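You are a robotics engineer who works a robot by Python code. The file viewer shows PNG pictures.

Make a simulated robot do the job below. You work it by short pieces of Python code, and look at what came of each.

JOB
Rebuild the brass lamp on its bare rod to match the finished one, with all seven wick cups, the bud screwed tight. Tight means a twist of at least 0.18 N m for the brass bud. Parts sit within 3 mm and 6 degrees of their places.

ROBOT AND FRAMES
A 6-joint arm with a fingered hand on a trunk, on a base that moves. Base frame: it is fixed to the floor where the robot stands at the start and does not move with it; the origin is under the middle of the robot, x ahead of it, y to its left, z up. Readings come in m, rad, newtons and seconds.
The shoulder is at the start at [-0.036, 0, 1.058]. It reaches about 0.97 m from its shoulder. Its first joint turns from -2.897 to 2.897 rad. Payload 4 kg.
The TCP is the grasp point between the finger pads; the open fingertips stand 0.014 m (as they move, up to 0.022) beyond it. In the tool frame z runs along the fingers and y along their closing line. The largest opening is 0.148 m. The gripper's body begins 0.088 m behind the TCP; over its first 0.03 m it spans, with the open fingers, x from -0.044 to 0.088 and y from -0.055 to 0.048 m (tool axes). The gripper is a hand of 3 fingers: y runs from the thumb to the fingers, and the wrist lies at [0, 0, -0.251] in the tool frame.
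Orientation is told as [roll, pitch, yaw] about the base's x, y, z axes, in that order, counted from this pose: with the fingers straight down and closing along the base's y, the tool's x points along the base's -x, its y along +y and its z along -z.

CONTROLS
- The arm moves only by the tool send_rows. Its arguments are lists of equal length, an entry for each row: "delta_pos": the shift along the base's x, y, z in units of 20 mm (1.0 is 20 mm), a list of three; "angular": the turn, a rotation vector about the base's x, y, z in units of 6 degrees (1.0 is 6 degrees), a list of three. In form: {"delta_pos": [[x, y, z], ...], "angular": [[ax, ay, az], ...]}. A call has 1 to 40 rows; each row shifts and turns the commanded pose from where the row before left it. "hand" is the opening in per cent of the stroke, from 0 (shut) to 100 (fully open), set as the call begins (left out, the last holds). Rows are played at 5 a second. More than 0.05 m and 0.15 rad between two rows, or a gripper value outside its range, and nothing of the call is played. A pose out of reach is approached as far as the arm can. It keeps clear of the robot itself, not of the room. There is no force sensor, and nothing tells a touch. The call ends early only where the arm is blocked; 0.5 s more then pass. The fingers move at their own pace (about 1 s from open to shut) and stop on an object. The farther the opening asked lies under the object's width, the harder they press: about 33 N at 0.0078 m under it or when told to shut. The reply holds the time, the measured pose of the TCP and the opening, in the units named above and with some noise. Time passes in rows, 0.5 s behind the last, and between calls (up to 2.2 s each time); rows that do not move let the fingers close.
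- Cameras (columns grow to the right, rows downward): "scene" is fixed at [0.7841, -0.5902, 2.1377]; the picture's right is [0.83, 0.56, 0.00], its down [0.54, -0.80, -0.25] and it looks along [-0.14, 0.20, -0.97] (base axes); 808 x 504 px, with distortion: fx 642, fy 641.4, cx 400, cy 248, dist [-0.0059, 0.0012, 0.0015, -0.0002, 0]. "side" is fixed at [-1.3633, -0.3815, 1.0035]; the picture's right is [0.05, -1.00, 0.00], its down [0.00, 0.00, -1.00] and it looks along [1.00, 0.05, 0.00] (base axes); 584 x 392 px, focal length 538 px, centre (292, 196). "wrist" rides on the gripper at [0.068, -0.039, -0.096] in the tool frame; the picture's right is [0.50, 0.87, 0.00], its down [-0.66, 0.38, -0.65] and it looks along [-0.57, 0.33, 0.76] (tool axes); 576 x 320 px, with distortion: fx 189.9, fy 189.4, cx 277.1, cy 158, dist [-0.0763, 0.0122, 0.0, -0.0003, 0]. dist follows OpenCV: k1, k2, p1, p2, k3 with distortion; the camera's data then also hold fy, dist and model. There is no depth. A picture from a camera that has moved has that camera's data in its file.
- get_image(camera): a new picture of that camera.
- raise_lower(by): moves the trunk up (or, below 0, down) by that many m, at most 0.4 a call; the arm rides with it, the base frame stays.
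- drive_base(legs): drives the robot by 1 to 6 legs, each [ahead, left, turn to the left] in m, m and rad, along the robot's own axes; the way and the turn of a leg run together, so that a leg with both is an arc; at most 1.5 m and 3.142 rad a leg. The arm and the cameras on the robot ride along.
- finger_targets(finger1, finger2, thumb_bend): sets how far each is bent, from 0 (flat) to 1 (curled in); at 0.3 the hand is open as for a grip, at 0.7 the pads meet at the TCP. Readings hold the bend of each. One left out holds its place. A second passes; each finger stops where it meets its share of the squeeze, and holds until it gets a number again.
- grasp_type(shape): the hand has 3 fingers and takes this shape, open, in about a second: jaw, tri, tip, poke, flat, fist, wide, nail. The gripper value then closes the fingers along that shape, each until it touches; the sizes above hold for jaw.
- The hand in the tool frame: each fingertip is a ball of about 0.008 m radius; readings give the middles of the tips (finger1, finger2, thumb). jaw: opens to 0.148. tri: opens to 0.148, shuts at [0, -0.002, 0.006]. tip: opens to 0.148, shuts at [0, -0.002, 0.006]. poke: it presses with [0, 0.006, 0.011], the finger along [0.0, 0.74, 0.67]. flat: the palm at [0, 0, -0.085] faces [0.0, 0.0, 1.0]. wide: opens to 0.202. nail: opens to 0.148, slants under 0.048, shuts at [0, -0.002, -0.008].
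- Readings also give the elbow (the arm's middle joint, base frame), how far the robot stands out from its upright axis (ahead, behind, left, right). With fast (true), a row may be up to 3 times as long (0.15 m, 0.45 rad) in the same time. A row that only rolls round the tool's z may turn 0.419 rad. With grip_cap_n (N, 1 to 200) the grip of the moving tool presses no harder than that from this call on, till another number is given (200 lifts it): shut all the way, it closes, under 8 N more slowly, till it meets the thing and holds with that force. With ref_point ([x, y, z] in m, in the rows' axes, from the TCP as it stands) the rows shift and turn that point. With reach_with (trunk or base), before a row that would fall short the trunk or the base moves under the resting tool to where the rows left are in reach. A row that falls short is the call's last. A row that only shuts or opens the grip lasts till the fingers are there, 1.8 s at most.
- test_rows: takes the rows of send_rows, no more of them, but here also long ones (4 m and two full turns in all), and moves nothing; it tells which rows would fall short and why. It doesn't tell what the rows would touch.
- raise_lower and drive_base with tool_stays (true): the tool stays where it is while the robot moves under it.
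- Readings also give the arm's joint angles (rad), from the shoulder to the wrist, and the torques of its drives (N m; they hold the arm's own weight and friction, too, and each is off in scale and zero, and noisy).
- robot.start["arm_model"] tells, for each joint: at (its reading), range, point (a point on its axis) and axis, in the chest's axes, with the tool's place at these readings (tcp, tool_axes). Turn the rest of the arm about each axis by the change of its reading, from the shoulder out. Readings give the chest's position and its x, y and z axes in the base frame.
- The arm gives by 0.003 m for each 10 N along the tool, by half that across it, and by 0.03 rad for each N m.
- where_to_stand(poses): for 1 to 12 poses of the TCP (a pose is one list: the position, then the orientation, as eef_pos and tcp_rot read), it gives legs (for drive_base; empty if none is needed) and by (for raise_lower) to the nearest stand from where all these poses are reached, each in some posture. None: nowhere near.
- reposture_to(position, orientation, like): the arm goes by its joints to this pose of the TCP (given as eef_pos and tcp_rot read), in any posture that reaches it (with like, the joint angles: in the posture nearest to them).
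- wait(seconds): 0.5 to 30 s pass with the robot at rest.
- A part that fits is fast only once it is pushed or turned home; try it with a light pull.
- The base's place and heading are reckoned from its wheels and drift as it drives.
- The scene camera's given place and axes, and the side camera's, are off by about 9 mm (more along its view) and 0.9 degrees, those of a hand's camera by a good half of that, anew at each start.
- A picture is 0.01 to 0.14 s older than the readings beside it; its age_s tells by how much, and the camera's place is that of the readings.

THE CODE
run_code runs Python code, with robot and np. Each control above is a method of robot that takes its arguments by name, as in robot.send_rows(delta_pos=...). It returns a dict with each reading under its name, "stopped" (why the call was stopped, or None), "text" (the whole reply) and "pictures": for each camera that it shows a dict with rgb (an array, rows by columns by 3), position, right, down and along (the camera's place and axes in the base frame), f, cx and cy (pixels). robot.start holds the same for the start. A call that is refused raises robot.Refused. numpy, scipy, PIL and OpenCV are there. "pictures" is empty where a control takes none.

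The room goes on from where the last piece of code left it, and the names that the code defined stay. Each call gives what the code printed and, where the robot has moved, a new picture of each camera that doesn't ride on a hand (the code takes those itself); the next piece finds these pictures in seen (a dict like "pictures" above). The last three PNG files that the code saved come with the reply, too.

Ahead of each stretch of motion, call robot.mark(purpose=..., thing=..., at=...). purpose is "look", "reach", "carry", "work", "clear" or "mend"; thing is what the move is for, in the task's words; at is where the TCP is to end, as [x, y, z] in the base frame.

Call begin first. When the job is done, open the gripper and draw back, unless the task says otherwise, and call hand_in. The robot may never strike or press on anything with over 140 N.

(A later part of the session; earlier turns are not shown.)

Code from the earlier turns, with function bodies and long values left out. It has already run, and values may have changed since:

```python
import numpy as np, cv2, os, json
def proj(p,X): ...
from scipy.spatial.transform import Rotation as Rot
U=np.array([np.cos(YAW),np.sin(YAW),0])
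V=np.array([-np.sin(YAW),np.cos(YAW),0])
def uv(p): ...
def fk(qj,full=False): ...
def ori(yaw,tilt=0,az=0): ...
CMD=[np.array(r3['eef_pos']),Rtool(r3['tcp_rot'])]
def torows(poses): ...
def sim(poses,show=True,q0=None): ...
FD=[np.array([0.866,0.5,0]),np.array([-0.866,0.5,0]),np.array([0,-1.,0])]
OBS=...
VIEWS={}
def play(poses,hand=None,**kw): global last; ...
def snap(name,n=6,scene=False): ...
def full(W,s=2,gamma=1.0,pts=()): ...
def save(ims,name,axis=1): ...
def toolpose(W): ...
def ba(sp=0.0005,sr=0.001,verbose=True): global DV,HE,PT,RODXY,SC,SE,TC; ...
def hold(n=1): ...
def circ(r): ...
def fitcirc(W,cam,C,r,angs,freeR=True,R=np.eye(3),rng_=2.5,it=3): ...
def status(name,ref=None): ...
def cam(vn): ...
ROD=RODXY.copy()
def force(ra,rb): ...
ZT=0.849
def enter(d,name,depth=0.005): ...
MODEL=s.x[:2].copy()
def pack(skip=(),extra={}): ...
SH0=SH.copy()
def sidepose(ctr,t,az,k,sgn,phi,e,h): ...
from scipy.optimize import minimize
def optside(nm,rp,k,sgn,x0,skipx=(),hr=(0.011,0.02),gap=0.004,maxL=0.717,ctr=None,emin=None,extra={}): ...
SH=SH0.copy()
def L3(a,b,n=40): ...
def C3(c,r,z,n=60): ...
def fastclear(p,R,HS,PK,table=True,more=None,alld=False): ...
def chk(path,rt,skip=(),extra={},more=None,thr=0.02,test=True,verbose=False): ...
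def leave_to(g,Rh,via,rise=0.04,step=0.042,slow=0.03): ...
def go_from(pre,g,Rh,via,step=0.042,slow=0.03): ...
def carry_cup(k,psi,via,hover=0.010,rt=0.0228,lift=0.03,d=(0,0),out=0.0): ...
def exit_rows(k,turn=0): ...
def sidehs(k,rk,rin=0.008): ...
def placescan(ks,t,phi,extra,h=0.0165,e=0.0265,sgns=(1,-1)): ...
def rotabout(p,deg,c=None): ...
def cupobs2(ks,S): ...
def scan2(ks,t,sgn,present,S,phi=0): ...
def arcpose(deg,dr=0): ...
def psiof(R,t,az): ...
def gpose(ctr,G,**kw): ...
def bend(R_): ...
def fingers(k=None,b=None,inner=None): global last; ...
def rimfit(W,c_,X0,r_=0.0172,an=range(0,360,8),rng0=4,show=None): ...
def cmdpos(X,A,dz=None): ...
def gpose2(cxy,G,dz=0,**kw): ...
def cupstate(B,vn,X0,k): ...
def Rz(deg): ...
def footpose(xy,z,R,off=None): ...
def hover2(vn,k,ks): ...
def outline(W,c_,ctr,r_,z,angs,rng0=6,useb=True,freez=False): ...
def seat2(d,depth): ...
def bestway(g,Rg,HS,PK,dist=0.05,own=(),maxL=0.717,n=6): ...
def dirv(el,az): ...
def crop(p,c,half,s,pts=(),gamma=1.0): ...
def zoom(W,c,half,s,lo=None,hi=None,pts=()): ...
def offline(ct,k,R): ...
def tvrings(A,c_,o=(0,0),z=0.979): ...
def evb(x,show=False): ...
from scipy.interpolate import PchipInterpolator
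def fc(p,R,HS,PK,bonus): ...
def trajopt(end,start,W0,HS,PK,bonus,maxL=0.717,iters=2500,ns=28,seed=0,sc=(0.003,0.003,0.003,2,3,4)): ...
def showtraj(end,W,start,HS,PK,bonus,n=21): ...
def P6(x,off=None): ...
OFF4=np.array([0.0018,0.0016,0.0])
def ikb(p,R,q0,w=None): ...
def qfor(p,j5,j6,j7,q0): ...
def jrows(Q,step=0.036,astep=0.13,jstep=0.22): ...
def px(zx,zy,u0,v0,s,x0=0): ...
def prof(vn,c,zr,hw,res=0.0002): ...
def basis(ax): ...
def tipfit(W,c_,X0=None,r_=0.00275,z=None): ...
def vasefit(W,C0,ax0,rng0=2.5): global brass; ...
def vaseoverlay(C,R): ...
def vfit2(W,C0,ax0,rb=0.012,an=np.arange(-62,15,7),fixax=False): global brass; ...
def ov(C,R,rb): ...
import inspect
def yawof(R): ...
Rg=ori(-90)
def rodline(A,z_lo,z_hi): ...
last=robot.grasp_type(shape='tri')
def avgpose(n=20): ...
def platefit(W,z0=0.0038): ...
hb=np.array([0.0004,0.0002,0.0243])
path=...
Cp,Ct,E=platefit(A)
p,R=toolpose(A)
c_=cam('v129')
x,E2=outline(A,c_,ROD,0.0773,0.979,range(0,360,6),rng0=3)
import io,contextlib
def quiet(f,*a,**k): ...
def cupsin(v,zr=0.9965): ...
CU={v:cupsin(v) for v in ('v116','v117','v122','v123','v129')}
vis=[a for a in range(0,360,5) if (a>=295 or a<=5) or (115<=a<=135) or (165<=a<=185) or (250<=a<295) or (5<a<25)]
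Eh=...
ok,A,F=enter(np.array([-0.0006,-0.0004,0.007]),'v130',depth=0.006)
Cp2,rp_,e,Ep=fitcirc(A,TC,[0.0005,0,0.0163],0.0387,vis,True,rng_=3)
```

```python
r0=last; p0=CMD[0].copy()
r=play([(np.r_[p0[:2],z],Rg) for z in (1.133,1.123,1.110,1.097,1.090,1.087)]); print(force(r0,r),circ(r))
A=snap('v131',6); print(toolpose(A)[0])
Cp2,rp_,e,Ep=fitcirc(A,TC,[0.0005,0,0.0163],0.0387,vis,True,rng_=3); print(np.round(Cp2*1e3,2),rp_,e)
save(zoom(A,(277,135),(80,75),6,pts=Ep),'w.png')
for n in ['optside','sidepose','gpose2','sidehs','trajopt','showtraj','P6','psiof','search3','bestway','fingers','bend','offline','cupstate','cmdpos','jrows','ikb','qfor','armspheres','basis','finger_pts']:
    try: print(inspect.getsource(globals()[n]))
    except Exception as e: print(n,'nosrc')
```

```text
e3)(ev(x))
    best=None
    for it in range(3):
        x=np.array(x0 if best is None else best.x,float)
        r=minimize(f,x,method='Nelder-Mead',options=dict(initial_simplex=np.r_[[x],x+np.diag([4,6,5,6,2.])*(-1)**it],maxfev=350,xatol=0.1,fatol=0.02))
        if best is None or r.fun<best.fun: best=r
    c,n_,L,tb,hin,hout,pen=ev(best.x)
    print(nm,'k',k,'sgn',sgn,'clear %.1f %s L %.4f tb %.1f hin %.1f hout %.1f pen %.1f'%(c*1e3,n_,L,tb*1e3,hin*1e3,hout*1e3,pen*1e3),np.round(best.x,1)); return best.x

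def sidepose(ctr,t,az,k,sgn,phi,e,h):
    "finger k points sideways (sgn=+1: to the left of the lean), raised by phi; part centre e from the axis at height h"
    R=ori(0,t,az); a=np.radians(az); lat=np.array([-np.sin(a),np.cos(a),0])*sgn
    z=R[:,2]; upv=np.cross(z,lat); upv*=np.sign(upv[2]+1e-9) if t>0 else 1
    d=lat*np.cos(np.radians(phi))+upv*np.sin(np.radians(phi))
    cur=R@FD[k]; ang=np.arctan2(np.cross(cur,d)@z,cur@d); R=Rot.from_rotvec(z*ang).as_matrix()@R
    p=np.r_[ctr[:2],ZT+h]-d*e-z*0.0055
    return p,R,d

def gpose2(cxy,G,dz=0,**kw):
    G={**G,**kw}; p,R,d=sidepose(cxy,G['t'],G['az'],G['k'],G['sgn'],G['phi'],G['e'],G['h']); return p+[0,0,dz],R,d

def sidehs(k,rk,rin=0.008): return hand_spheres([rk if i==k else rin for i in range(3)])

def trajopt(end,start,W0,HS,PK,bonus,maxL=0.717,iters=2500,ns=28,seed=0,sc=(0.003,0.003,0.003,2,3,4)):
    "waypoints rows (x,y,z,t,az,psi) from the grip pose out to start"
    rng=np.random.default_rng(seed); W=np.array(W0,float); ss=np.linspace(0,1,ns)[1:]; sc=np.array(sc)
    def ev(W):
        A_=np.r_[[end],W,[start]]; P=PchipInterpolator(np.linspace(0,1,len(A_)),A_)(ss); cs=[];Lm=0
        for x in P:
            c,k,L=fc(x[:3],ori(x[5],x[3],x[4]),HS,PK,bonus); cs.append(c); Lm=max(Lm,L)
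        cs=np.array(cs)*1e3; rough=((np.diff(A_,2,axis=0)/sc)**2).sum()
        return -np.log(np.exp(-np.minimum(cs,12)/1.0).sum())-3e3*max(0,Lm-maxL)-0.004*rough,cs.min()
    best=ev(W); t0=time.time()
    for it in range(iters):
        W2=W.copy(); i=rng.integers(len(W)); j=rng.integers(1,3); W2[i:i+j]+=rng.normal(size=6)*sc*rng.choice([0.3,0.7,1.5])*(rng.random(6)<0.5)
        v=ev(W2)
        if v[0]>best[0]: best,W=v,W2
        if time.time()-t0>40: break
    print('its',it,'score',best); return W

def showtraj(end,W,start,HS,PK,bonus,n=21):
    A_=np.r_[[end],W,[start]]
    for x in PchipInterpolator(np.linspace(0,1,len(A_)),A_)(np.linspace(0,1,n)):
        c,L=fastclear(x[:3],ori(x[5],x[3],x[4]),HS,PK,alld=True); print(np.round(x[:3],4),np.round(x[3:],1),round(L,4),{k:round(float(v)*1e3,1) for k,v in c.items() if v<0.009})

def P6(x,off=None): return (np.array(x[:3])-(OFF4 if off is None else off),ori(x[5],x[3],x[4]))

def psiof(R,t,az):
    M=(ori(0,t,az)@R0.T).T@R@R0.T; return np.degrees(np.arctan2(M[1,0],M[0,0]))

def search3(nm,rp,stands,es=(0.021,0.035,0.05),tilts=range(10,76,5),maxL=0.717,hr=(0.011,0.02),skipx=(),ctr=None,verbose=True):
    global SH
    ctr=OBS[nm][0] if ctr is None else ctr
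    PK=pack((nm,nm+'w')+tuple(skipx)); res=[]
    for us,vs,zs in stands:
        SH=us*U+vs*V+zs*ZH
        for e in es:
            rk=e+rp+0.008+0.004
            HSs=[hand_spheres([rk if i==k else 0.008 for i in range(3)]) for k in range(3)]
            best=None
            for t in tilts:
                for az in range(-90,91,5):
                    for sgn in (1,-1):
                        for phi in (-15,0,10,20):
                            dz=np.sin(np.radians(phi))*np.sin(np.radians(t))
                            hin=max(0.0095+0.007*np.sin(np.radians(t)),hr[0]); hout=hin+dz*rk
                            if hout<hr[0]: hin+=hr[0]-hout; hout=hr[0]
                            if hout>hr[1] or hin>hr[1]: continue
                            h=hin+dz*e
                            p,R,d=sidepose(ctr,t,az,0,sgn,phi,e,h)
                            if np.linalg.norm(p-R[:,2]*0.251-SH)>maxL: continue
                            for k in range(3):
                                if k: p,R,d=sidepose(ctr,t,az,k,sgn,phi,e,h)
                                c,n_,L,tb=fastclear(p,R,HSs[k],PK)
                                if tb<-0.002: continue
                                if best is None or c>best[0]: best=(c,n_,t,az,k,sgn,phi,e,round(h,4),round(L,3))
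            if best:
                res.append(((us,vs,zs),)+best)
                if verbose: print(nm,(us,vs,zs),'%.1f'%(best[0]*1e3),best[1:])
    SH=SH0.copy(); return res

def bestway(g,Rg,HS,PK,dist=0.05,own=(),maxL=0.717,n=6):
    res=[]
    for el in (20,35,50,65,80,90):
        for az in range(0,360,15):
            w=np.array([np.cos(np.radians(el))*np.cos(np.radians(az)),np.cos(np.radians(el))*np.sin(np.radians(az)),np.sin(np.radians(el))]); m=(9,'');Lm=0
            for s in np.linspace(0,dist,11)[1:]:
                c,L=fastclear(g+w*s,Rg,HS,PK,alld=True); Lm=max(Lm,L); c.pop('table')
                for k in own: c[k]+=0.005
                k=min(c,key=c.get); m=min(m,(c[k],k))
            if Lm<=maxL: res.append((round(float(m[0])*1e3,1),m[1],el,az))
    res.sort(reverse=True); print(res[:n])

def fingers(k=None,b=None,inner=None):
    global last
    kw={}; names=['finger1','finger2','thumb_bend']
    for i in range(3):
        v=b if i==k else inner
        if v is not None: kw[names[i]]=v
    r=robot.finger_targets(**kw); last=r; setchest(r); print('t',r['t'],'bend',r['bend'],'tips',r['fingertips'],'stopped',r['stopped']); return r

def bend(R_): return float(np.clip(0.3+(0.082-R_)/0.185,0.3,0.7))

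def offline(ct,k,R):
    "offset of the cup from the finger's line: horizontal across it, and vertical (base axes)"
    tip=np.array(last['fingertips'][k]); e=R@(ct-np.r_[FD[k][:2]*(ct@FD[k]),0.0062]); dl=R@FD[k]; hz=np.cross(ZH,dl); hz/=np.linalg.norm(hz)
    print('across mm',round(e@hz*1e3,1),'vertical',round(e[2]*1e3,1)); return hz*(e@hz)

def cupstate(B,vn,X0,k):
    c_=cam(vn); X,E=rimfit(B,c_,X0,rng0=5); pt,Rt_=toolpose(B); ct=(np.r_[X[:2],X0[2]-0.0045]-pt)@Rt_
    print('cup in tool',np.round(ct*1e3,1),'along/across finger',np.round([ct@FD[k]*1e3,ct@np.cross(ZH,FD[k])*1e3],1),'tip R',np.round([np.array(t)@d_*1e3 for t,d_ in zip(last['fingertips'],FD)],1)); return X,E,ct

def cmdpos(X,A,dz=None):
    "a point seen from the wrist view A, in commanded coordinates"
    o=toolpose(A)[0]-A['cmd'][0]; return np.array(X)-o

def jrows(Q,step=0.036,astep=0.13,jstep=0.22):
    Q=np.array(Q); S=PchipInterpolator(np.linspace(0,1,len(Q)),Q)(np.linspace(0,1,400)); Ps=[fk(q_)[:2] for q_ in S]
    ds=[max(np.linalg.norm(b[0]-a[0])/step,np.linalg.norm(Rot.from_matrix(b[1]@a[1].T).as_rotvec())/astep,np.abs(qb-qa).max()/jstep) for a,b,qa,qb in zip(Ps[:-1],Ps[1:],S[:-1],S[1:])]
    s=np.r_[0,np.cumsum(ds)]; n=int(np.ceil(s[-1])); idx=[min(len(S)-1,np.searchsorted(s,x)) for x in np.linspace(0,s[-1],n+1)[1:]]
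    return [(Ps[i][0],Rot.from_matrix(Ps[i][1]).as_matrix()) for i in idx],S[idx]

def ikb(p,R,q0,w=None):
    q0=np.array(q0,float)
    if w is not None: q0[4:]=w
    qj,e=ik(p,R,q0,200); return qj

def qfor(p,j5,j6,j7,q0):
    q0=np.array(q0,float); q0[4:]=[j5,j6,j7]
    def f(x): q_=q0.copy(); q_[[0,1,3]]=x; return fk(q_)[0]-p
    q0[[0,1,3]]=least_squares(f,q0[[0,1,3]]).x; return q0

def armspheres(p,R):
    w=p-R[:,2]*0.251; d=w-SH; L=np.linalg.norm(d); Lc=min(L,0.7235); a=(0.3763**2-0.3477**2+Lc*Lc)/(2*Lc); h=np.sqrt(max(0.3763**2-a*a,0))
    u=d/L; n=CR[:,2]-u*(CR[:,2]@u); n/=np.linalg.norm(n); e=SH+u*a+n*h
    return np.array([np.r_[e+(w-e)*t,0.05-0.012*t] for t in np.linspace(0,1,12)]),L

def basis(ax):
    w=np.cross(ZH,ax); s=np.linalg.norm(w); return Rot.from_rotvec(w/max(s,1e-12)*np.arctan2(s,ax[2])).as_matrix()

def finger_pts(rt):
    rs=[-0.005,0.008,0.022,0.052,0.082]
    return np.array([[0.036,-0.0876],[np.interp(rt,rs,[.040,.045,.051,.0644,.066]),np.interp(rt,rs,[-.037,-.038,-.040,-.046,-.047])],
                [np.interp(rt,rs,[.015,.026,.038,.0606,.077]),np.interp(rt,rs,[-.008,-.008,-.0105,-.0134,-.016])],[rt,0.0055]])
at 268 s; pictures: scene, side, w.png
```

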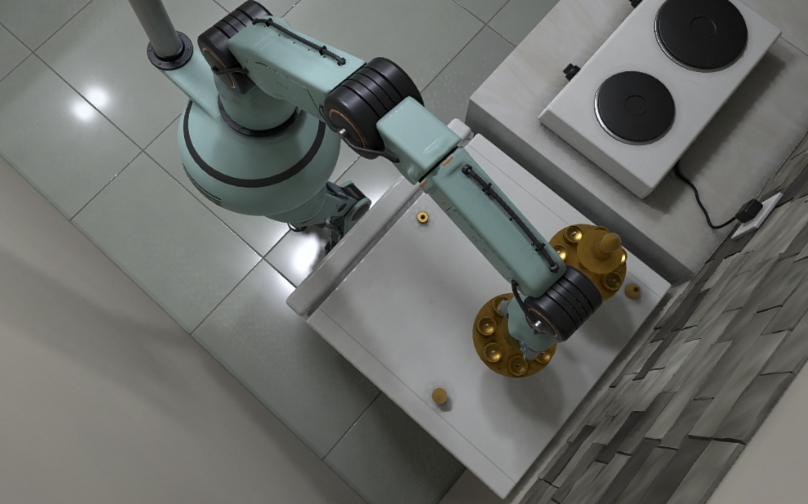

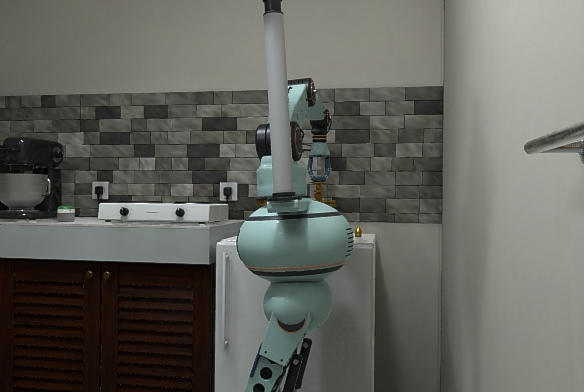

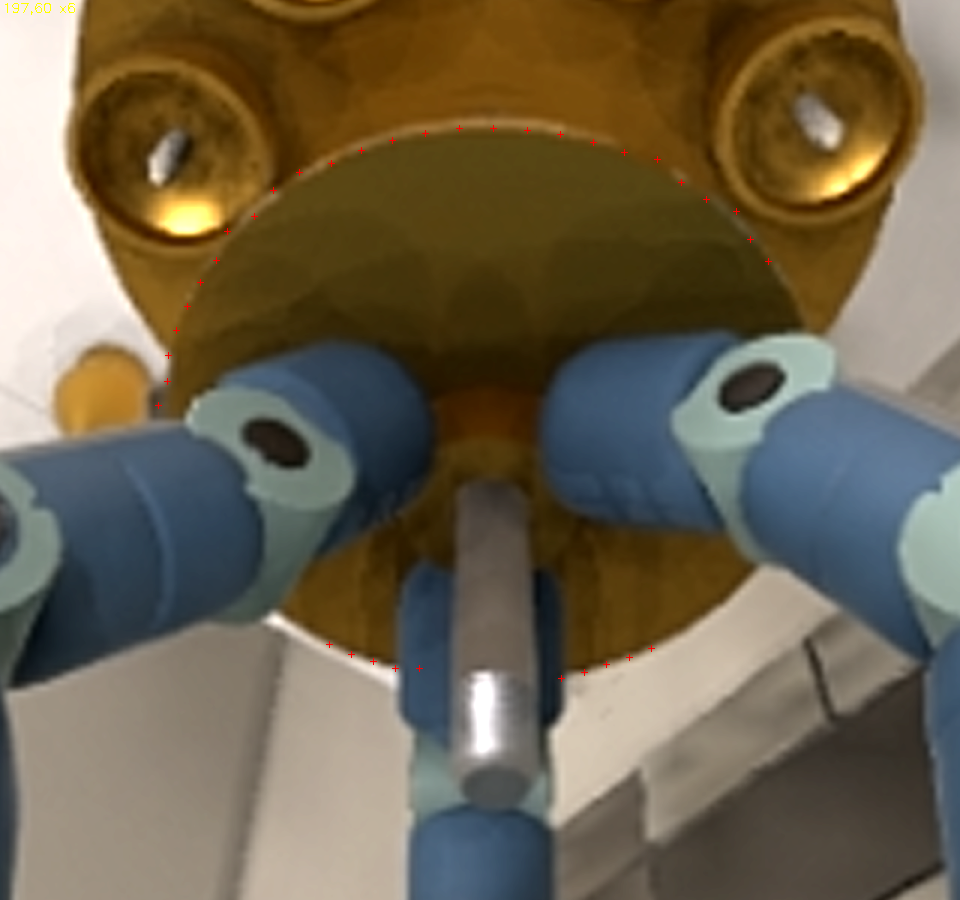

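```python
print(force(r0,last),circ(last),toolpose(A)[0])
print('U',U,'V',V,'SH',SH,SH0,'OFF4',OFF4,'FD',FD)
for k in ('cone','mstem','rod'): print(k,uv(np.r_[OBS[k][0],0.85]))
print({k:OBS[k] for k in ['mwick','mbase2','m0','m1','m2','m3','m4','m5','m6','s1','s1w']})
```

```text
[-0.  -0.2 -0.5] (array([0.0005, 0.0002]), np.float64(0.014902223664708558), array([0.0046, 0.005 , 0.0055])) [ 0.8733 -0.3721  1.0862]
U [ 0.9935 -0.1138  0.    ] V [0.1138 0.9935 0.    ] SH [ 0.2265 -0.2447  1.1677] [ 0.2265 -0.2447  1.1677] OFF4 [0.0018 0.0016 0.    ] FD [array([0.866, 0.5  , 0.   ]), array([-0.866,  0.5  ,  0.   ]), array([ 0., -1.,  0.])]
cone [ 1.0511 -0.0198  0.85  ]
mstem [ 0.932  -0.0817  0.85  ]
rod [ 0.9132 -0.2697  0.85  ]
{'mwick': (array([ 0.9167, -0.1872]), 0.06, 0.99, 1.005), 'mbase2': (array([ 0.9167, -0.1872]), 0.04, 0.85, 0.876), 'm0': (array([ 0.9722, -0.1946]), 0.018, 0.975, 0.996), 'm1': (array([ 0.9571, -0.1484]), 0.018, 0.975, 0.996), 'm2': (array([ 0.9115, -0.1314]), 0.018, 0.975, 0.996), 'm3': (array([ 0.8699, -0.1564]), 0.018, 0.975, 0.996), 'm4': (array([ 0.8634, -0.2046]), 0.018, 0.975, 0.996), 'm5': (array([ 0.8971, -0.2397]), 0.018, 0.975, 0.996), 'm6': (array([ 0.9455, -0.2352]), 0.018, 0.975, 0.996), 's1': (array([ 0.932 , -0.3778]), 0.0172, 0.974, 0.9954999999999999), 's1w': (array([ 0.932 , -0.3778]), 0.003, 0.974, 1.005)}
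at 268 s; pictures: none, as the robot has not moved
```

```python
OBS['sdisc']=(ROD.copy(),0.039,1.061,1.0705); OBS['sdisch']=(ROD.copy(),0.0102,1.061,1.082)
CONE=np.array([1.041,-0.1399])
SH=SH0.copy()
for k in (0,2,1):
    for x0 in ([37.6,-22.4,1.5,32,15],[42,-22,10,22,15]):
        x=optside('cone',0.012,k,-1,x0,hr=(0.0105,0.018),ctr=CONE,gap=0.005)
        p,R,d=sidepose(CONE,x[0],x[1],k,-1,x[2],x[3]/1e3,x[4]/1e3)
        c,L=fastclear(p,R,sidehs(k,x[3]/1e3+0.025),pack(('cone',)),alld=True); print('   ',{k_:round(float(v)*1e3,1) for k_,v in c.items() if v<0.015},np.round(p,4),round(psiof(R,x[0],x[1]),1))
ims=[]
for v in ('v97','v98','v99','v113'):
    c_=cam(v); q_=proj(c_,np.r_[CONE,0.86])[0]; print(v,q_,np.round(c_['position'],3))
    if 0<q_[0]<576 and 0<q_[1]<320: ims.append(zoom(VIEWS[v],q_,(22,22),10,pts=np.r_[proj(c_,C3(CONE,0.015,0.849,16)),proj(c_,C3(CONE,0.008,0.871,12))]))
save(ims,'w.png')
```

```text
cone k 0 sgn -1 clear 5.6 counter L 0.7163 tb 1.0 hin 15.5 hout 18.0 pen 0.0 [ 40.1 -26.5   4.1  28.9  16.9]
    {'mtray': 5.6, 'counter': 5.6, 'table': 1.0} [ 1.0493 -0.1119  0.8688] 97.6
cone k 0 sgn -1 clear 6.2 mtray L 0.7090 tb 1.0 hin 16.9 hout 18.0 pen 0.0 [ 43.7 -26.8   1.8  26.1  17.4]
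    {'mtray': 6.2, 'counter': 6.2, 'table': 1.0} [ 1.0488 -0.1147  0.8698] 95.0
cone k 2 sgn -1 clear 6.9 mtray L 0.7125 tb 1.0 hin 17.0 hout 17.3 pen 0.0 [ 44.3 -30.    0.6  21.1  17.1]
    {'mtray': 6.9, 'counter': 6.9, 'stove': 14.6, 'table': 1.0} [ 1.0481 -0.1196  0.8699] -29.4
cone k 2 sgn -1 clear 7.0 counter L 0.7143 tb 1.0 hin 16.9 hout 17.0 pen 0.0 [ 44.1 -30.9   0.3  20.   16.9]
    {'mtray': 7.0, 'counter': 7.0, 'stove': 14.3, 'table': 1.0} [ 1.0479 -0.1208  0.8698] -30.6
cone k 1 sgn -1 clear -17.0 stove L 0.7154 tb 2.9 hin 16.5 hout 17.4 pen 0.0 [ 37.6 -22.4   1.5  32.   17. ]
    {'mtray': 3.1, 'm1': 11.9, 'counter': 6.9, 'stove': -17.0, 'table': 2.9} [ 1.0495 -0.1088  0.8698] -140.9
cone k 1 sgn -1 clear -17.0 stove L 0.6929 tb 2.9 hin 17.6 hout 17.7 pen 0.0 [ 41.6 -18.    0.2  24.2  17.6]
    {'mtray': -9.1, 'mwick': 13.3, 'm1': 4.0, 'm2': 3.3, 'stove': -17.0, 'table': 2.9} [ 1.0449 -0.1157  0.8707] -137.8
v97 [130.1712  75.1857] [ 1.053 -0.258  1.012]
v98 [131.2722  23.5519] [ 1.039 -0.221  0.989]
v99 [130.7426  23.7839] [ 1.04  -0.222  0.989]
v113 [482.8339 225.8917] [ 0.729 -0.094  0.964]
at 268 s; pictures: w.png
```

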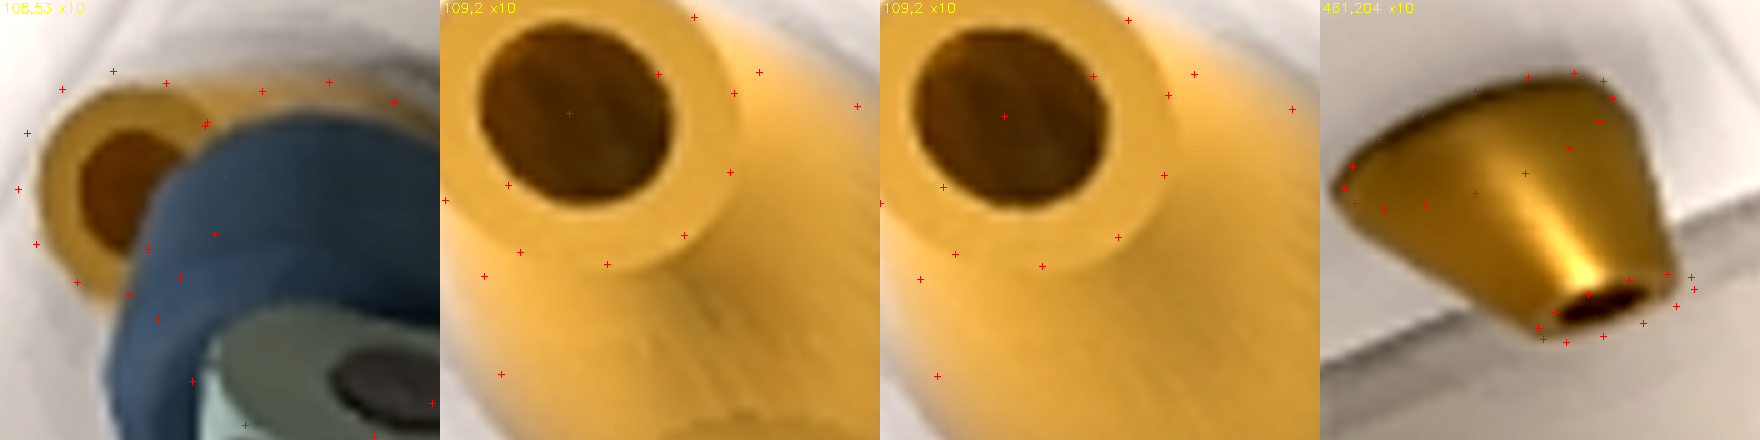

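```python
print([j['range'] for j in robot.start['arm_model']['joints']] if isinstance(robot.start['arm_model'],dict) and 'joints' in robot.start['arm_model'] else robot.start['arm_model'])
qn=np.array(last['joint angles'])
for k,x in ((0,[43.7,-26.8,1.8,26.1,17.4]),(0,[40.1,-26.5,4.1,28.9,16.9]),(2,[44.1,-30.9,0.3,20,16.9])):
    p,R,d=sidepose(CONE,x[0],x[1],k,-1,x[2],x[3]/1e3,x[4]/1e3)
    for w in ([0.5,0.6,2.5],[0.5,0.6,-2.5],[0.5,0.6,0],[-0.8,0.6,0],[-0.8,0.6,2.5],[2.3,-0.6,0],[-2.3,-0.6,0]):
        q0=qn.copy(); q0[[0,1,3]]=[1.3,1.3,0.4]; qj=ikb(p,R,q0,w); print(k,np.round(qj,2),np.round(np.linalg.norm(fk(qj)[0]-p),4))
    print('cam',np.round(p+R@TC['position'],3),'cone px',proj(TC,(np.r_[CONE,0.871]-p)@R))
```

```text
{'at': [1.23726, 0.0761, 0.0, 1.74568, 0.17436, 1.26624, -2.85606], 'range': [[-2.86234, 2.86234], [-1.46608, 2.05949], [0.0, 0.0], [0.03491, 2.56563], [-2.86234, 2.86234], [-2.00713, 2.00713], [-3.00197, 3.00197]], 'point': [[0.03, 0.0, -0.1675], [0.03, 0.0, 0.0], [0.0328, -0.0081, 0.112], [0.0517, -0.0627, 0.3704], [0.0899, -0.1728, 0.3798], [0.1644, -0.388, 0.3215], [0.1767, -0.388, 0.2526]], 'axis': [[0.0, 0.0, -1.0], [0.9449, 0.3273, 0.0], [0.0, 0.0, 0.0], [0.9449, 0.3273, 0.0], [0.3171, -0.9153, -0.2482], [0.9447, 0.2817, 0.1681], [0.1751, 0.0, -0.9845]], 'slides': [False, False, False, False, False, False, False], 'tcp': [0.2083, -0.3879, 0.0747], 'tool_axes': [[-0.9845, 0.0, -0.1751], [0.0, 1.0, 0.0], [0.1751, 0.0, -0.9845]]}
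0 [ 1.09  1.41  0.    0.62 -0.79  0.67  3.92] 0.0
0 [ 1.09  1.41  0.    0.62 -0.79  0.67 -2.36] 0.0
0 [ 1.09  1.41  0.    0.62  2.35 -0.67  0.78] 0.0
0 [ 1.09  1.41  0.    0.62 -0.79  0.67 -2.36] 0.0
0 [ 1.09  1.41  0.    0.62 -0.79  0.67  3.92] 0.0
0 [ 1.09  1.41  0.    0.62  2.35 -0.67  0.78] 0.0
0 [ 1.09  1.41  0.    0.62 -3.93 -0.67  0.78] 0.0
cam [ 1.015 -0.137  0.988] cone px [[311.7459 126.118 ]]
0 [ 1.1   1.45  0.    0.5  -0.63  0.73  3.72] 0.0
0 [ 1.1   1.45  0.    0.5  -0.63  0.73 -2.57] 0.0
0 [ 1.1   1.45  0.    0.5   2.51 -0.74  0.57] 0.0
0 [ 1.1   1.45  0.    0.5  -0.63  0.73 -2.57] 0.0
0 [ 1.1   1.45  0.    0.5  -0.63  0.73  3.72] 0.0
0 [ 1.1   1.45  0.    0.5   2.51 -0.74  0.57] 0.0
0 [ 1.1   1.45  0.    0.5  -3.77 -0.74  0.57] 0.0
cam [ 1.024 -0.136  0.989] cone px [[316.2428 124.4215]]
2 [ 1.09  1.44  0.    0.54  2.36 -0.75  2.93] 0.0
2 [ 1.09  1.44  0.    0.54 -0.79  0.75 -0.21] 0.0
2 [ 1.09  1.44  0.    0.54 -0.79  0.75 -0.21] 0.0
2 [ 1.09  1.44  0.    0.54 -0.79  0.75 -0.21] 0.0
2 [ 1.09  1.44  0.    0.54 -0.79  0.75 -0.21] 0.0
2 [ 1.09  1.44  0.    0.54  2.36 -0.75  2.93] 0.0
2 [ 1.09  1.44  0.    0.54 -0.79  0.75 -0.21] 0.0
cam [ 0.928 -0.094  0.896] cone px [[247.7403 138.2682]]
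at 268 s; pictures: none, as the robot has not moved
```

```python
PKc=pack(('cone',))
def evc(t,az,phi,e,h,k=0,gap=0.005):
    p,R,d=sidepose(CONE,t,az,k,-1,phi,e,h); rk=e+0.012+0.008+gap
    c,L=fastclear(p,R,sidehs(k,rk),PKc,alld=True); tb=c.pop('table'); return min(c.values()),tb,L,c,p,R,d
for e in (0.020,0.024,0.028):
  for h in (0.0145,0.0165):
    def f(x):
        c,tb,L,_,p,R,d=evc(x[0],x[1],x[2],e,h); dz=d[2]*(e+0.02)
        return (-c+5*(max(0,L-0.717)+max(0,0.0002-tb)+max(0,abs(dz)-0.0015)))*1e3
    best=min((minimize(f,x0,method='Nelder-Mead',options=dict(initial_simplex=np.r_[[x0],x0+np.diag([3,4,2.])],maxfev=250,xatol=0.1,fatol=0.02)) for x0 in (np.array([42,-27,0.]),np.array([37,-22,0.]))),key=lambda r:r.fun)
    c,tb,L,cc,p,R,d=evc(*best.x,e,h); print(e,h,np.round(best.x,1),'clear %.1f tb %.1f L %.4f'%(c*1e3,tb*1e3,L),{k_:round(float(v)*1e3,1) for k_,v in cc.items() if v<0.012})
c,tb,L,cc,p,R,d=evc(42,-27,0,0.024,0.016); HS=sidehs(0,0.049); X=p+HS[:,:3]@R.T
o=np.argsort(X[:,2]-HS[:,3])[:6]; print([(i,np.round(HS[i],4),round(X[i,2]-HS[i,3]-ZT,4)) for i in o])
o=np.argsort(np.hypot(np.maximum(0.066-X@V,0),np.maximum(X[:,2]-0.903,0))-HS[:,3])[:4]; print([(i,np.round(HS[i],4),np.round(uv(X[i]),3)) for i in o])
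```

```text
0.02 0.0145 [ 42.8 -30.6  -2.3] clear 6.9 tb 0.2 L 0.7167 {'mtray': 6.9, 'counter': 6.9}
0.02 0.0165 [ 43.8 -30.9   0.1] clear 7.1 tb 0.8 L 0.7148 {'mtray': 7.1, 'counter': 7.1}
0.024 0.0145 [ 41.5 -28.2  -0.7] clear 6.4 tb 0.2 L 0.7157 {'mtray': 6.4, 'counter': 6.4}
0.024 0.0165 [ 43.6 -28.2   1.7] clear 6.7 tb 0.2 L 0.7112 {'mtray': 6.7, 'counter': 6.7}
0.028 0.0145 [ 40.8 -25.3  -0.2] clear 5.8 tb 0.3 L 0.7131 {'mtray': 5.8, 'counter': 5.8}
0.028 0.0165 [ 42.9 -25.4   2.1] clear 6.1 tb 0.2 L 0.7083 {'mtray': 6.1, 'counter': 6.1}
[(np.int64(19), array([-0.0225,  0.013 , -0.008 ,  0.0098]), np.float64(0.0012)), (np.int64(20), array([-0.0147,  0.0085, -0.0013,  0.0098]), np.float64(0.0014)), (np.int64(18), array([-0.0266,  0.0154, -0.0155,  0.011 ]), np.float64(0.0028)), (np.int64(21), array([-0.0069,  0.004 ,  0.0055,  0.0085]), np.float64(0.0029)), (np.int64(17), array([-0.0307,  0.0177, -0.023 ,  0.011 ]), np.float64(0.0056)), (np.int64(10), array([0.0424, 0.0245, 0.0055, 0.0085]), np.float64(0.0075))]
[(np.int64(12), array([-0.0331,  0.0191, -0.0752,  0.011 ]), array([0.992, 0.047, 0.903])), (np.int64(13), array([-0.0351,  0.0202, -0.0628,  0.011 ]), array([0.998, 0.046, 0.892])), (np.int64(11), array([-0.0312,  0.018 , -0.0876,  0.011 ]), array([0.985, 0.049, 0.913])), (np.int64(14), array([-0.037 ,  0.0214, -0.0504,  0.011 ]), array([1.005, 0.045, 0.882]))]
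at 268 s; pictures: none, as the robot has not moved
```

```python
GC=dict(t=43.0,az=-30.5,k=0,sgn=-1,phi=-1.5,e=0.021,h=0.0152)
pC,RC,dC=gpose2(CONE,GC); psi=psiof(RC,GC['t'],GC['az']); print(pC,uv(pC),psi,dC)
rkC=0.047; HSc=sidehs(0,rkC)
OBS['cone']=(CONE.copy(),0.0105,0.8485,0.871); OBS['conew']=(CONE.copy(),0.0155,0.8485,0.856)
PKa=pack(()); bonus={'cone':0.005,'conew':0.005,'table':0.007}
end=np.r_[pC,43,-30.5,psi]; st=np.r_[1.0*U[:2]+0.035*V[:2],1.04,43,-22,psi]
print(fc(st[:3],ori(st[5],st[3],st[4]),HSc,PKa,bonus),fc(end[:3],RC,HSc,PKa,bonus))
W0=[end+(st-end)*s for s in (0.08,0.2,0.38,0.58,0.8)]
for w,dv in zip(W0,(0,0.0,0.005,0.008,0.005)): w[:3]+=dv*V
Wc=trajopt(end,st,W0,HSc,PKa,bonus,maxL=0.716,sc=(0.004,0.004,0.008,2,3,4))
showtraj(end,Wc,st,HSc,PKa,bonus)
```

```text
[ 1.0488 -0.1201  0.8686] [ 1.0556 -0.      0.8686] 88.00072778082739 [-0.5239 -0.8516 -0.0179]
(np.float64(0.019512177744303184), 'mdisc', np.float64(0.656338771943744)) (np.float64(0.006247255783282803), 'counter', np.float64(0.716462536575888))
its 2499 score (np.float64(4.36492343759938), np.float64(6.369833695830829))
[ 1.0488 -0.1201  0.8686] [ 43.  -30.5  88. ] 0.7165 {'mtray': 7.5, 'cone': 6.4, 'conew': 2.3, 'counter': 6.2, 'table': 0.5}
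[ 1.0486 -0.1195  0.8688] [ 43.4 -30.5  90.7] 0.7157 {'mtray': 7.3, 'cone': 6.6, 'conew': 2.6, 'counter': 6.7, 'table': 0.2}
[ 1.0486 -0.1187  0.8694] [ 43.8 -30.4  93.4] 0.715 {'mtray': 6.9, 'cone': 5.8, 'conew': 3.2, 'counter': 6.7, 'table': 0.2}
[ 1.0486 -0.1176  0.8703] [ 44.2 -30.3  96. ] 0.7144 {'mtray': 6.6, 'cone': 4.9, 'conew': 4.1, 'counter': 6.7, 'table': 0.6}
[ 1.0493 -0.1164  0.8726] [ 44.7 -30.3  98.8] 0.7142 {'mtray': 6.3, 'cone': 3.7, 'conew': 6.1, 'counter': 7.1, 'table': 2.4}
[ 1.0519 -0.1147  0.879 ] [ 45.2 -30.2 101.9] 0.7151 {'mtray': 7.3, 'cone': 6.2, 'counter': 7.1, 'table': 8.3}
[ 1.0545 -0.1129  0.8877] [ 45.6 -30.1 104.5] 0.716 {'counter': 8.5}
[ 1.0552 -0.1113  0.8965] [ 45.7 -29.8 105.7] 0.7151 {'stove': 7.8}
[ 1.0551 -0.11    0.9069] [ 45.4 -28.5 106.3] 0.7117 {'stove': 9.0}
[ 1.055  -0.1088  0.9186] [ 44.9 -26.8 106.8] 0.7079 {}
[ 1.0548 -0.1072  0.9307] [ 44.4 -26.  107. ] 0.7061 {}
[ 1.0532 -0.1047  0.9438] [ 44.1 -25.9 106.1] 0.705 {}
[ 1.0495 -0.1015  0.9576] [ 43.7 -25.9 104.2] 0.7025 {}
[ 1.0449 -0.0982  0.9708] [ 43.5 -25.9 101.9] 0.6993 {}
[ 1.0401 -0.0951  0.9823] [ 43.4 -25.7 100. ] 0.6954 {}
[ 1.0341 -0.0919  0.9927] [ 43.4 -25.3  98.1] 0.6898 {}
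[ 1.0273 -0.0888  1.0026] [ 43.4 -24.7  96.1] 0.6833 {}
[ 1.0204 -0.086   1.0124] [ 43.4 -24.1  94.1] 0.6769 {}
[ 1.0132 -0.0835  1.0219] [ 43.3 -23.4  92.1] 0.6703 {}
[ 1.0055 -0.0811  1.0311] [ 43.2 -22.8  90.1] 0.6635 {}
[ 0.9975 -0.079   1.04  ] [ 43. -22.  88.] 0.6563 {}
at 268 s; pictures: none, as the robot has not moved
```

```python
st=np.r_[0.995*U[:2]+0.035*V[:2],1.04,43,-24,108]
W0=Wc.copy(); W0[2:,5]=[106.5,107,107.5]
Wc=trajopt(end,st,W0,HSc,PKa,bonus,maxL=0.716,sc=(0.003,0.003,0.006,1.5,2,3),iters=2000)
showtraj(end,Wc,st,HSc,PKa,bonus)
TRc=PchipInterpolator(np.linspace(0,1,7),np.r_[[end],Wc,[st]])
for s in (0.4,0.5,0.6,0.7,0.8,1):
    x=TRc(s); R=ori(x[5],x[3],x[4]); print(s,np.round(x[:3],3),'cone px',proj(TC,(np.r_[CONE,0.871]-x[:3])@R),'cam',np.round(x[:3]+R@TC['position'],3))
```

```text
its 1999 score (np.float64(5.498790974117451), np.float64(6.995553598413622))
[ 1.0488 -0.1201  0.8686] [ 43.  -30.5  88. ] 0.7165 {'mtray': 7.5, 'cone': 6.4, 'conew': 2.3, 'counter': 6.2, 'table': 0.5}
[ 1.0532 -0.119   0.8689] [ 43.6 -28.5  91.4] 0.7156 {'mtray': 7.5, 'cone': 4.3, 'conew': 3.3, 'counter': 7.3, 'table': 0.4}
[ 1.0568 -0.1179  0.8699] [ 44.2 -27.   94.7] 0.715 {'mtray': 7.8, 'cone': 3.1, 'conew': 4.2, 'counter': 8.1, 'table': 0.8}
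[ 1.0592 -0.1168  0.8712] [ 44.7 -26.2  98. ] 0.7148 {'mtray': 8.0, 'cone': 2.9, 'conew': 6.6, 'counter': 8.8, 'table': 1.6}
[ 1.0601 -0.1156  0.8732] [ 45.2 -26.3 101.4] 0.715 {'mtray': 8.1, 'cone': 3.3, 'table': 3.0}
[ 1.0608 -0.1143  0.8772] [ 45.7 -26.8 104.9] 0.7155 {'mtray': 8.8, 'cone': 6.2, 'table': 6.3}
[ 1.0611 -0.1131  0.8826] [ 46.1 -27.2 108.1] 0.7158 {}
[ 1.0611 -0.1123  0.8889] [ 46.1 -27.3 110.3] 0.7152 {}
[ 1.0602 -0.1119  0.8979] [ 46.  -27.1 112.1] 0.7127 {}
[ 1.0583 -0.1115  0.9088] [ 45.8 -26.7 113.5] 0.7092 {}
[ 1.0561 -0.1109  0.9199] [ 45.6 -26.4 114.4] 0.7059 {}
[ 1.0528 -0.1093  0.9309] [ 45.4 -26.4 114.8] 0.7025 {}
[ 1.048  -0.1065  0.9423] [ 45.2 -26.4 115.1] 0.6984 {}
[ 1.0425 -0.1034  0.9541] [ 44.9 -26.4 115.3] 0.694 {}
[ 1.0369 -0.1003  0.9659] [ 44.6 -26.3 115.1] 0.6896 {}
[ 1.0305 -0.097   0.978 ] [ 44.2 -26.  114.4] 0.6846 {}
[ 1.0236 -0.0935  0.9903] [ 43.8 -25.6 113.3] 0.6792 {}
[ 1.0164 -0.0899  1.0026] [ 43.5 -25.2 112.3] 0.6737 {}
[ 1.0089 -0.0862  1.015 ] [ 43.3 -24.9 111.1] 0.668 {}
[ 1.0009 -0.0823  1.0274] [ 43.1 -24.4 109.6] 0.6621 {}
[ 0.9925 -0.0784  1.04  ] [ 43. -24. 108.] 0.656 {}
0.4 [ 1.06  -0.112  0.898] cone px [[325.2139 152.5   ]] cam [ 1.036 -0.115  1.021]
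0.5 [ 1.056 -0.111  0.92 ] cone px [[319.4663 152.1124]] cam [ 1.034 -0.113  1.043]
0.6 [ 1.048 -0.107  0.942] cone px [[315.6297 145.5912]] cam [ 1.028 -0.109  1.066]
0.7 [ 1.037 -0.1    0.966] cone px [[312.8518 136.7672]] cam [ 1.017 -0.103  1.089]
0.8 [ 1.024 -0.093  0.99 ] cone px [[312.121  126.5009]] cam [ 1.004 -0.1    1.114]
1 [ 0.993 -0.078  1.04 ] cone px [[312.9239 106.9383]] cam [ 0.97  -0.094  1.162]
at 268 s; pictures: none, as the robot has not moved
```

```python
def rows6(A_,off,step=0.036,astep=0.14,ease=(1,1),knots=None,n=None):
    A_=np.array(A_,float); mk=lambda x:(x[:3]-off,ori(x[5],x[3],x[4]))
    def dist(a,b): return max(np.linalg.norm(b[0]-a[0])/step,np.linalg.norm(Rot.from_matrix(b[1]@a[1].T).as_rotvec())/astep)
    if knots is None: knots=np.r_[0,np.cumsum([max(dist(mk(a),mk(b)),1e-3) for a,b in zip(A_[:-1],A_[1:])])]
    S=PchipInterpolator(knots,A_)(np.linspace(knots[0],knots[-1],300)); Ps=[mk(x) for x in S]
    s=np.r_[0,np.cumsum([dist(a,b) for a,b in zip(Ps[:-1],Ps[1:])])]; m=max(1,int(np.ceil(s[-1]))) if n is None else n
    while True:
        w=np.ones(m)
        if m>=3:
            if ease[0]: w[0]=0.5
            if ease[1]: w[-1]=0.4
        if s[-1]/w.sum()<=1.001: break
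        m+=1
    X=[np.array([np.interp(t,s,S[:,i]) for i in range(6)]) for t in np.cumsum(w)/w.sum()*s[-1]]
    return [mk(x) for x in X],X
def w360(x): x=np.array(x,float); x[5]-=360; return x
p0=CMD[0].copy()
rel=hold(2)+[(p0+[0,0,z],Rg) for z in (0.008,0.03,0.055)]
OFFc=np.array([0.0015,0.0015,0]); a0=np.r_[rel[-1][0]+OFFc,0,-24,-90]
sH=0.62
A_=[a0,np.r_[0.882,-0.335,1.18,8,-24,-118],np.r_[0.915,-0.20,1.205,27,-24,-185],np.r_[0.958,-0.10,1.14,40,-24,-240],w360(TRc(1.0)),w360(TRc(0.8)),w360(TRc(sH))]
A_[4][5]=-250
path,X=rows6(A_,OFFc,step=0.04,astep=0.145,ease=(0,1))
_c=CMD[:]; CMD[0],CMD[1]=rel[-1]
try: ok,c=chk(path,[0.02,0.02,0.02],skip=('table',),verbose=True,test=False)
finally: CMD[0],CMD[1]=_c
dp,an=torows(rel+path); print(len(dp),robot.test_rows(delta_pos=dp,angular=an)['text'][:300])
```

```text
0 [ 0.875 -0.365  1.155] [ 1.61  0.83  0.81  0.06  1.46 -0.07] rod 0.0222
1 [ 0.877 -0.354  1.167] [1.59 0.79 0.86 0.05 1.42 0.09] rod 0.0337
2 [ 0.879 -0.343  1.177] [1.57 0.75 0.9  0.04 1.38 0.25] rod 0.044
3 [ 0.882 -0.331  1.182] [1.55 0.72 0.95 0.03 1.33 0.41] rod 0.0523
4 [ 0.885 -0.317  1.187] [1.52 0.68 0.99 0.01 1.27 0.58] rod 0.0621
5 [ 0.888 -0.301  1.191] [ 1.49  0.66  1.03 -0.01  1.22  0.75] rod 0.074
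6 [ 0.892 -0.285  1.195] [ 1.46  0.63  1.07 -0.03  1.18  0.93] mtop 0.0662
7 [ 0.896 -0.268  1.199] [ 1.42  0.61  1.09 -0.06  1.13  1.12] mtop 0.0508
8 [ 0.9   -0.251  1.201] [ 1.39  0.6   1.12 -0.09  1.09  1.3 ] mtop 0.0389
9 [ 0.904 -0.234  1.203] [ 1.35  0.59  1.13 -0.13  1.05  1.49] mtop 0.0309
10 [ 0.909 -0.217  1.205] [ 1.32  0.58  1.15 -0.17  1.02  1.68] mtop 0.0303
11 [ 0.914 -0.201  1.205] [ 1.28  0.58  1.16 -0.21  0.99  1.87] mtop 0.0308
12 [ 0.918 -0.187  1.203] [ 1.25  0.58  1.17 -0.25  0.96  2.07] mtop 0.0258
13 [ 0.923 -0.172  1.199] [ 1.22  0.59  1.18 -0.3   0.93  2.27] mtop 0.0205
14 [ 0.928 -0.158  1.193] [ 1.19  0.6   1.19 -0.35  0.89  2.47] mtop 0.0171
15 [ 0.933 -0.144  1.184] [ 1.16  0.61  1.2  -0.4   0.86  2.67] mtop 0.0242
16 [ 0.939 -0.129  1.173] [ 1.13  0.63  1.2  -0.46  0.83  2.88] mtop 0.0304
17 [ 0.947 -0.115  1.158] [ 1.1   0.67  1.2  -0.52  0.8   3.1 ] mtop 0.0307
18 [ 0.959 -0.099  1.136] [ 1.07  0.72  1.18 -0.6   0.76  3.33] mtop 0.0333
19 [ 0.97  -0.088  1.099] [ 1.06  0.79  1.16 -0.68  0.72  3.52] mtop 0.0409
20 [ 0.982 -0.081  1.062] [ 1.04  0.87  1.13 -0.74  0.69  3.65] mdisc 0.0357
21 [ 0.999 -0.082  1.026] [ 1.05  0.96  1.06 -0.78  0.67  3.69] mdisc 0.0343
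22 [ 1.019 -0.094  0.995] [ 1.07  1.07  0.95 -0.79  0.67  3.63] m1 0.0268
23 [ 1.038 -0.103  0.961] [ 1.08  1.18  0.83 -0.8   0.67  3.59] m1 0.0186
24 [ 1.044 -0.107  0.947] [ 1.08  1.22  0.78 -0.81  0.67  3.58] m1 0.0179
rows 25 clear {'mtray': (18.6, 24), 'rod': (15.1, 0), 'mtop': (16.8, 14), 'm1': (17.9, 24)} L 0.6961 j7 [-0.07  3.69] j6min 0.67 dq 0.23
30 would fall short: row 23, 24, 25, 26 (row 23: joint 6 at its end (1 is at the shoulder); short by 0.008 m and 0.052 rad; another posture of the arm reaches the last pose; with reach_with the robot looks for a place from which the rows are in reach)
fingertips at the last pose, as now bent (base fram
at 268 s; pictures: scene, side
```

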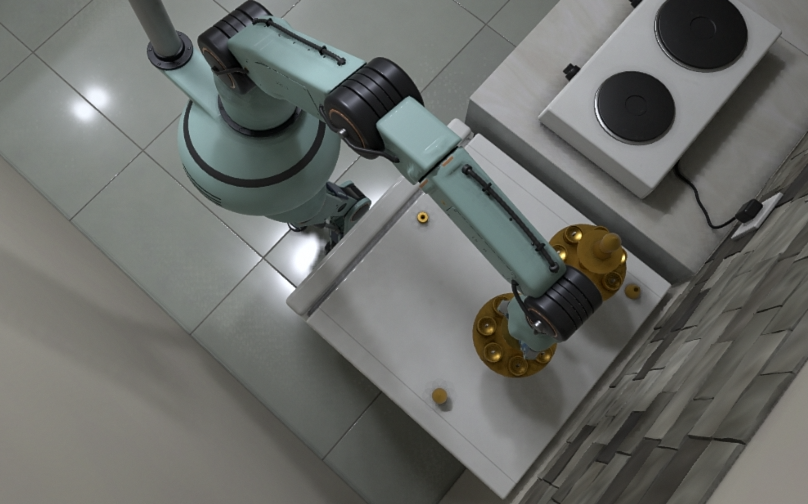

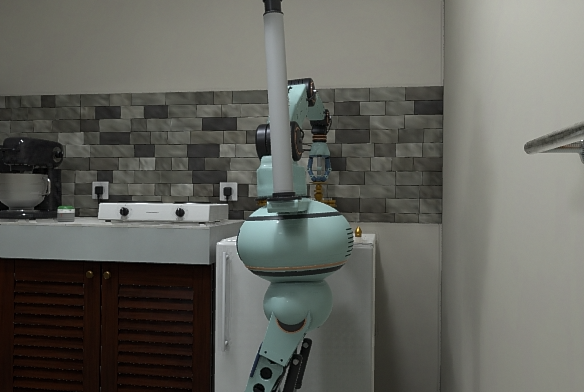

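```python
A_=[a0,np.r_[0.880,-0.345,1.178,7,-24,-58],np.r_[0.910,-0.225,1.21,25,-24,22],np.r_[0.950,-0.108,1.155,39,-24,88],TRc(1.0),TRc(0.8),TRc(sH)]
path,X=rows6(A_,OFFc,step=0.04,astep=0.147,ease=(0,1))
_c=CMD[:]; CMD[0],CMD[1]=rel[-1]
try: ok,c=chk(path,[0.02,0.02,0.02],skip=('table',),verbose=True,test=False)
finally: CMD[0],CMD[1]=_c
dp,an=torows(rel+path); print(len(dp),np.linalg.norm(an,axis=1).max()*np.pi/30,robot.test_rows(delta_pos=dp,angular=an)['text'][:300])
fin,XF=rows6([TRc(s) for s in np.linspace(sH,0,12)],OFFc,step=0.012,astep=0.06)
dp,an=torows(rel+path); dp2,an2=torows([path[-1]]+fin); print(len(fin),robot.test_rows(delta_pos=dp2,angular=an2)['text'][:300]) if False else None
qs=sim(rel+path+fin,False); print(np.round(qs[-1],2),np.min(np.array(qs)[:,6]))
```

```text
0 [ 0.874 -0.368  1.153] [ 1.62  0.84  0.8   0.07  1.47 -0.36] rod 0.0209
1 [ 0.875 -0.362  1.163] [ 1.61  0.81  0.83  0.06  1.44 -0.48] rod 0.0309
2 [ 0.877 -0.354  1.172] [ 1.59  0.78  0.87  0.05  1.41 -0.61] rod 0.0387
3 [ 0.879 -0.346  1.178] [ 1.58  0.75  0.9   0.04  1.37 -0.73] rod 0.0451
4 [ 0.88  -0.337  1.183] [ 1.56  0.72  0.94  0.03  1.33 -0.85] rod 0.0512
5 [ 0.883 -0.327  1.188] [ 1.54  0.69  0.97  0.02  1.3  -0.97] rod 0.0584
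6 [ 0.885 -0.316  1.192] [ 1.52  0.67  1.    0.01  1.26 -1.09] rod 0.0668
7 [ 0.888 -0.304  1.197] [ 1.49  0.65  1.03 -0.01  1.22 -1.2 ] rod 0.0764
8 [ 0.891 -0.292  1.2  ] [ 1.47  0.63  1.06 -0.03  1.19 -1.31] mtop 0.0771
9 [ 0.894 -0.279  1.204] [ 1.44  0.61  1.08 -0.05  1.15 -1.41] mtop 0.0701
10 [ 0.898 -0.266  1.206] [ 1.42  0.6   1.1  -0.07  1.12 -1.52] mtop 0.0621
11 [ 0.901 -0.253  1.208] [ 1.39  0.59  1.11 -0.1   1.09 -1.62] mtop 0.0537
12 [ 0.905 -0.239  1.21 ] [ 1.36  0.58  1.13 -0.13  1.06 -1.72] mtop 0.0466
13 [ 0.909 -0.226  1.21 ] [ 1.33  0.58  1.14 -0.16  1.03 -1.82] mtop 0.0401
14 [ 0.912 -0.212  1.209] [ 1.3   0.57  1.16 -0.2   0.99 -1.91] mtop 0.034
15 [ 0.916 -0.198  1.206] [ 1.27  0.57  1.17 -0.23  0.96 -2.  ] mtop 0.0285
16 [ 0.92  -0.184  1.202] [ 1.24  0.57  1.19 -0.28  0.93 -2.08] mtop 0.0244
17 [ 0.924 -0.169  1.197] [ 1.21  0.58  1.2  -0.32  0.9  -2.17] mtop 0.0196
18 [ 0.928 -0.154  1.19 ] [ 1.18  0.59  1.21 -0.37  0.87 -2.24] mtop 0.0146
19 [ 0.933 -0.139  1.181] [ 1.15  0.61  1.21 -0.43  0.84 -2.32] mtop 0.015
20 [ 0.939 -0.125  1.17 ] [ 1.12  0.64  1.21 -0.48  0.82 -2.39] mtop 0.018
21 [ 0.947 -0.112  1.157] [ 1.1   0.67  1.2  -0.54  0.79 -2.46] mtop 0.0236
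22 [ 0.958 -0.098  1.132] [ 1.07  0.72  1.19 -0.61  0.76 -2.51] mtop 0.0302
23 [ 0.969 -0.088  1.096] [ 1.05  0.79  1.17 -0.69  0.72 -2.53] mtop 0.0401
24 [ 0.982 -0.081  1.06 ] [ 1.04  0.87  1.13 -0.75  0.68 -2.54] mdisc 0.0326
25 [ 0.999 -0.082  1.025] [ 1.05  0.97  1.06 -0.78  0.67 -2.58] mdisc 0.0344
26 [ 1.02  -0.094  0.994] [ 1.07  1.07  0.95 -0.79  0.67 -2.66] m1 0.0266
27 [ 1.038 -0.103  0.961] [ 1.08  1.18  0.83 -0.8   0.67 -2.69] m1 0.0187
28 [ 1.044 -0.107  0.947] [ 1.08  1.22  0.78 -0.81  0.67 -2.7 ] m1 0.0179
rows 29 clear {'mtray': (18.6, 28), 'rod': (14.9, 0), 'mtop': (14.1, 19), 'm1': (17.9, 28)} L 0.6965 j7 [-2.7  -0.36] j6min 0.67 dq 0.13
34 0.1434411035767 every row is in reach
fingertips at the last pose, as now bent (base frame): [[1.045, -0.124, 0.947], [1.04, -0.102, 0.933], [1.06, -0.101, 0.949]]
[ 1.09  1.44  0.    0.53 -0.75  0.75 -2.31] -2.700463203395106
at 268 s; pictures: scene, side
```

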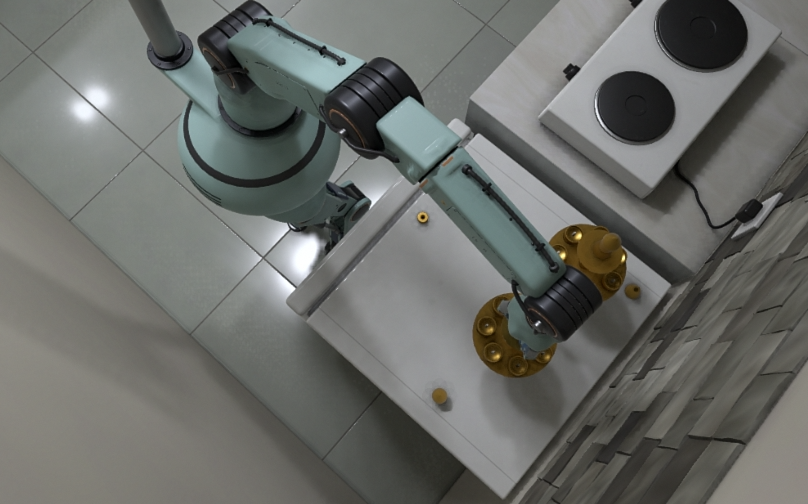

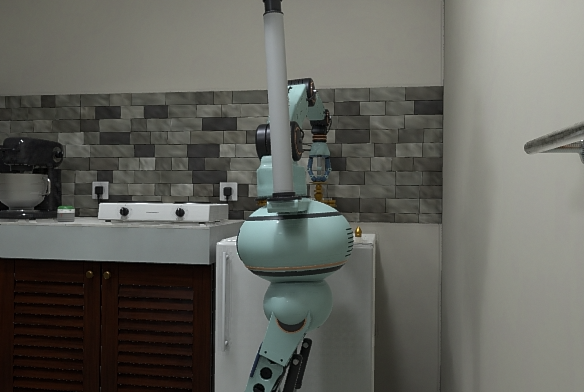

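```python
A_=[a0,np.r_[0.880,-0.345,1.180,7,-24,-58],np.r_[0.910,-0.225,1.218,25,-24,22],np.r_[0.950,-0.104,1.165,39,-24,88],TRc(1.0),TRc(0.8),TRc(sH)]
path,X=rows6(A_,OFFc,step=0.04,astep=0.147,ease=(0,1))
_c=CMD[:]; CMD[0],CMD[1]=rel[-1]
try: ok,c=chk(path,[0.012]*3,skip=('table',),test=False)
finally: CMD[0],CMD[1]=_c
dp,an=torows(rel[-1:]+path[1::2]+path[-1:]+fin); t_=robot.test_rows(delta_pos=dp,angular=an)['text']; print(len(dp),t_[:300])
dp,an=torows(rel+path); t2=robot.test_rows(delta_pos=dp,angular=an)['text']; print(t2[:100])
if t_.startswith('every') and t2.startswith('every') and c>0.012:
    robot.mark(purpose='clear',thing='small plate',at=[float(x) for x in rel[-1][0]])
    r=play(rel,hand=29,grip_cap_n=200); print(circ(r)); A0=snap('v132',6)
    robot.mark(purpose='reach',thing='cone',at=[float(x) for x in pC-OFFc])
    r=play(path,hand=0); print(r['joint angles'],r['fingertips'])
    A=snap('v133',8); c_=cam('v133')
    pts=np.r_[proj(c_,C3(CONE,0.0078,0.871,16)),proj(c_,C3(MODEL,0.0773,0.977,60)),proj(c_,L3((0.9,0.066,0.9),(1.11,0.066,0.9))),proj(c_,L3((1.116,-0.15,0.9),(1.116,0.066,0.9)))]
    save(full(A,2,0.8,pts=pts),'w.png'); save(zoom(A0,(277,115),(70,60),6),'w0.png')
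```

```text
rows 29 clear {'rod': (11.3, 0), 'm1': (18.9, 28)} L 0.6965 j7 [-2.7  -0.36] j6min 0.67 dq 0.13
29 every row is in reach
fingertips at the last pose, as now bent (base frame): [[1.042, -0.137, 0.864], [1.047, -0.112, 0.856], [1.063, -0.123, 0.873]]
every row is in reach
fingertips at the last pose, as now bent (base frame): [[1.045, -0.124, 0.947]
at 268 s; pictures: scene, side
```

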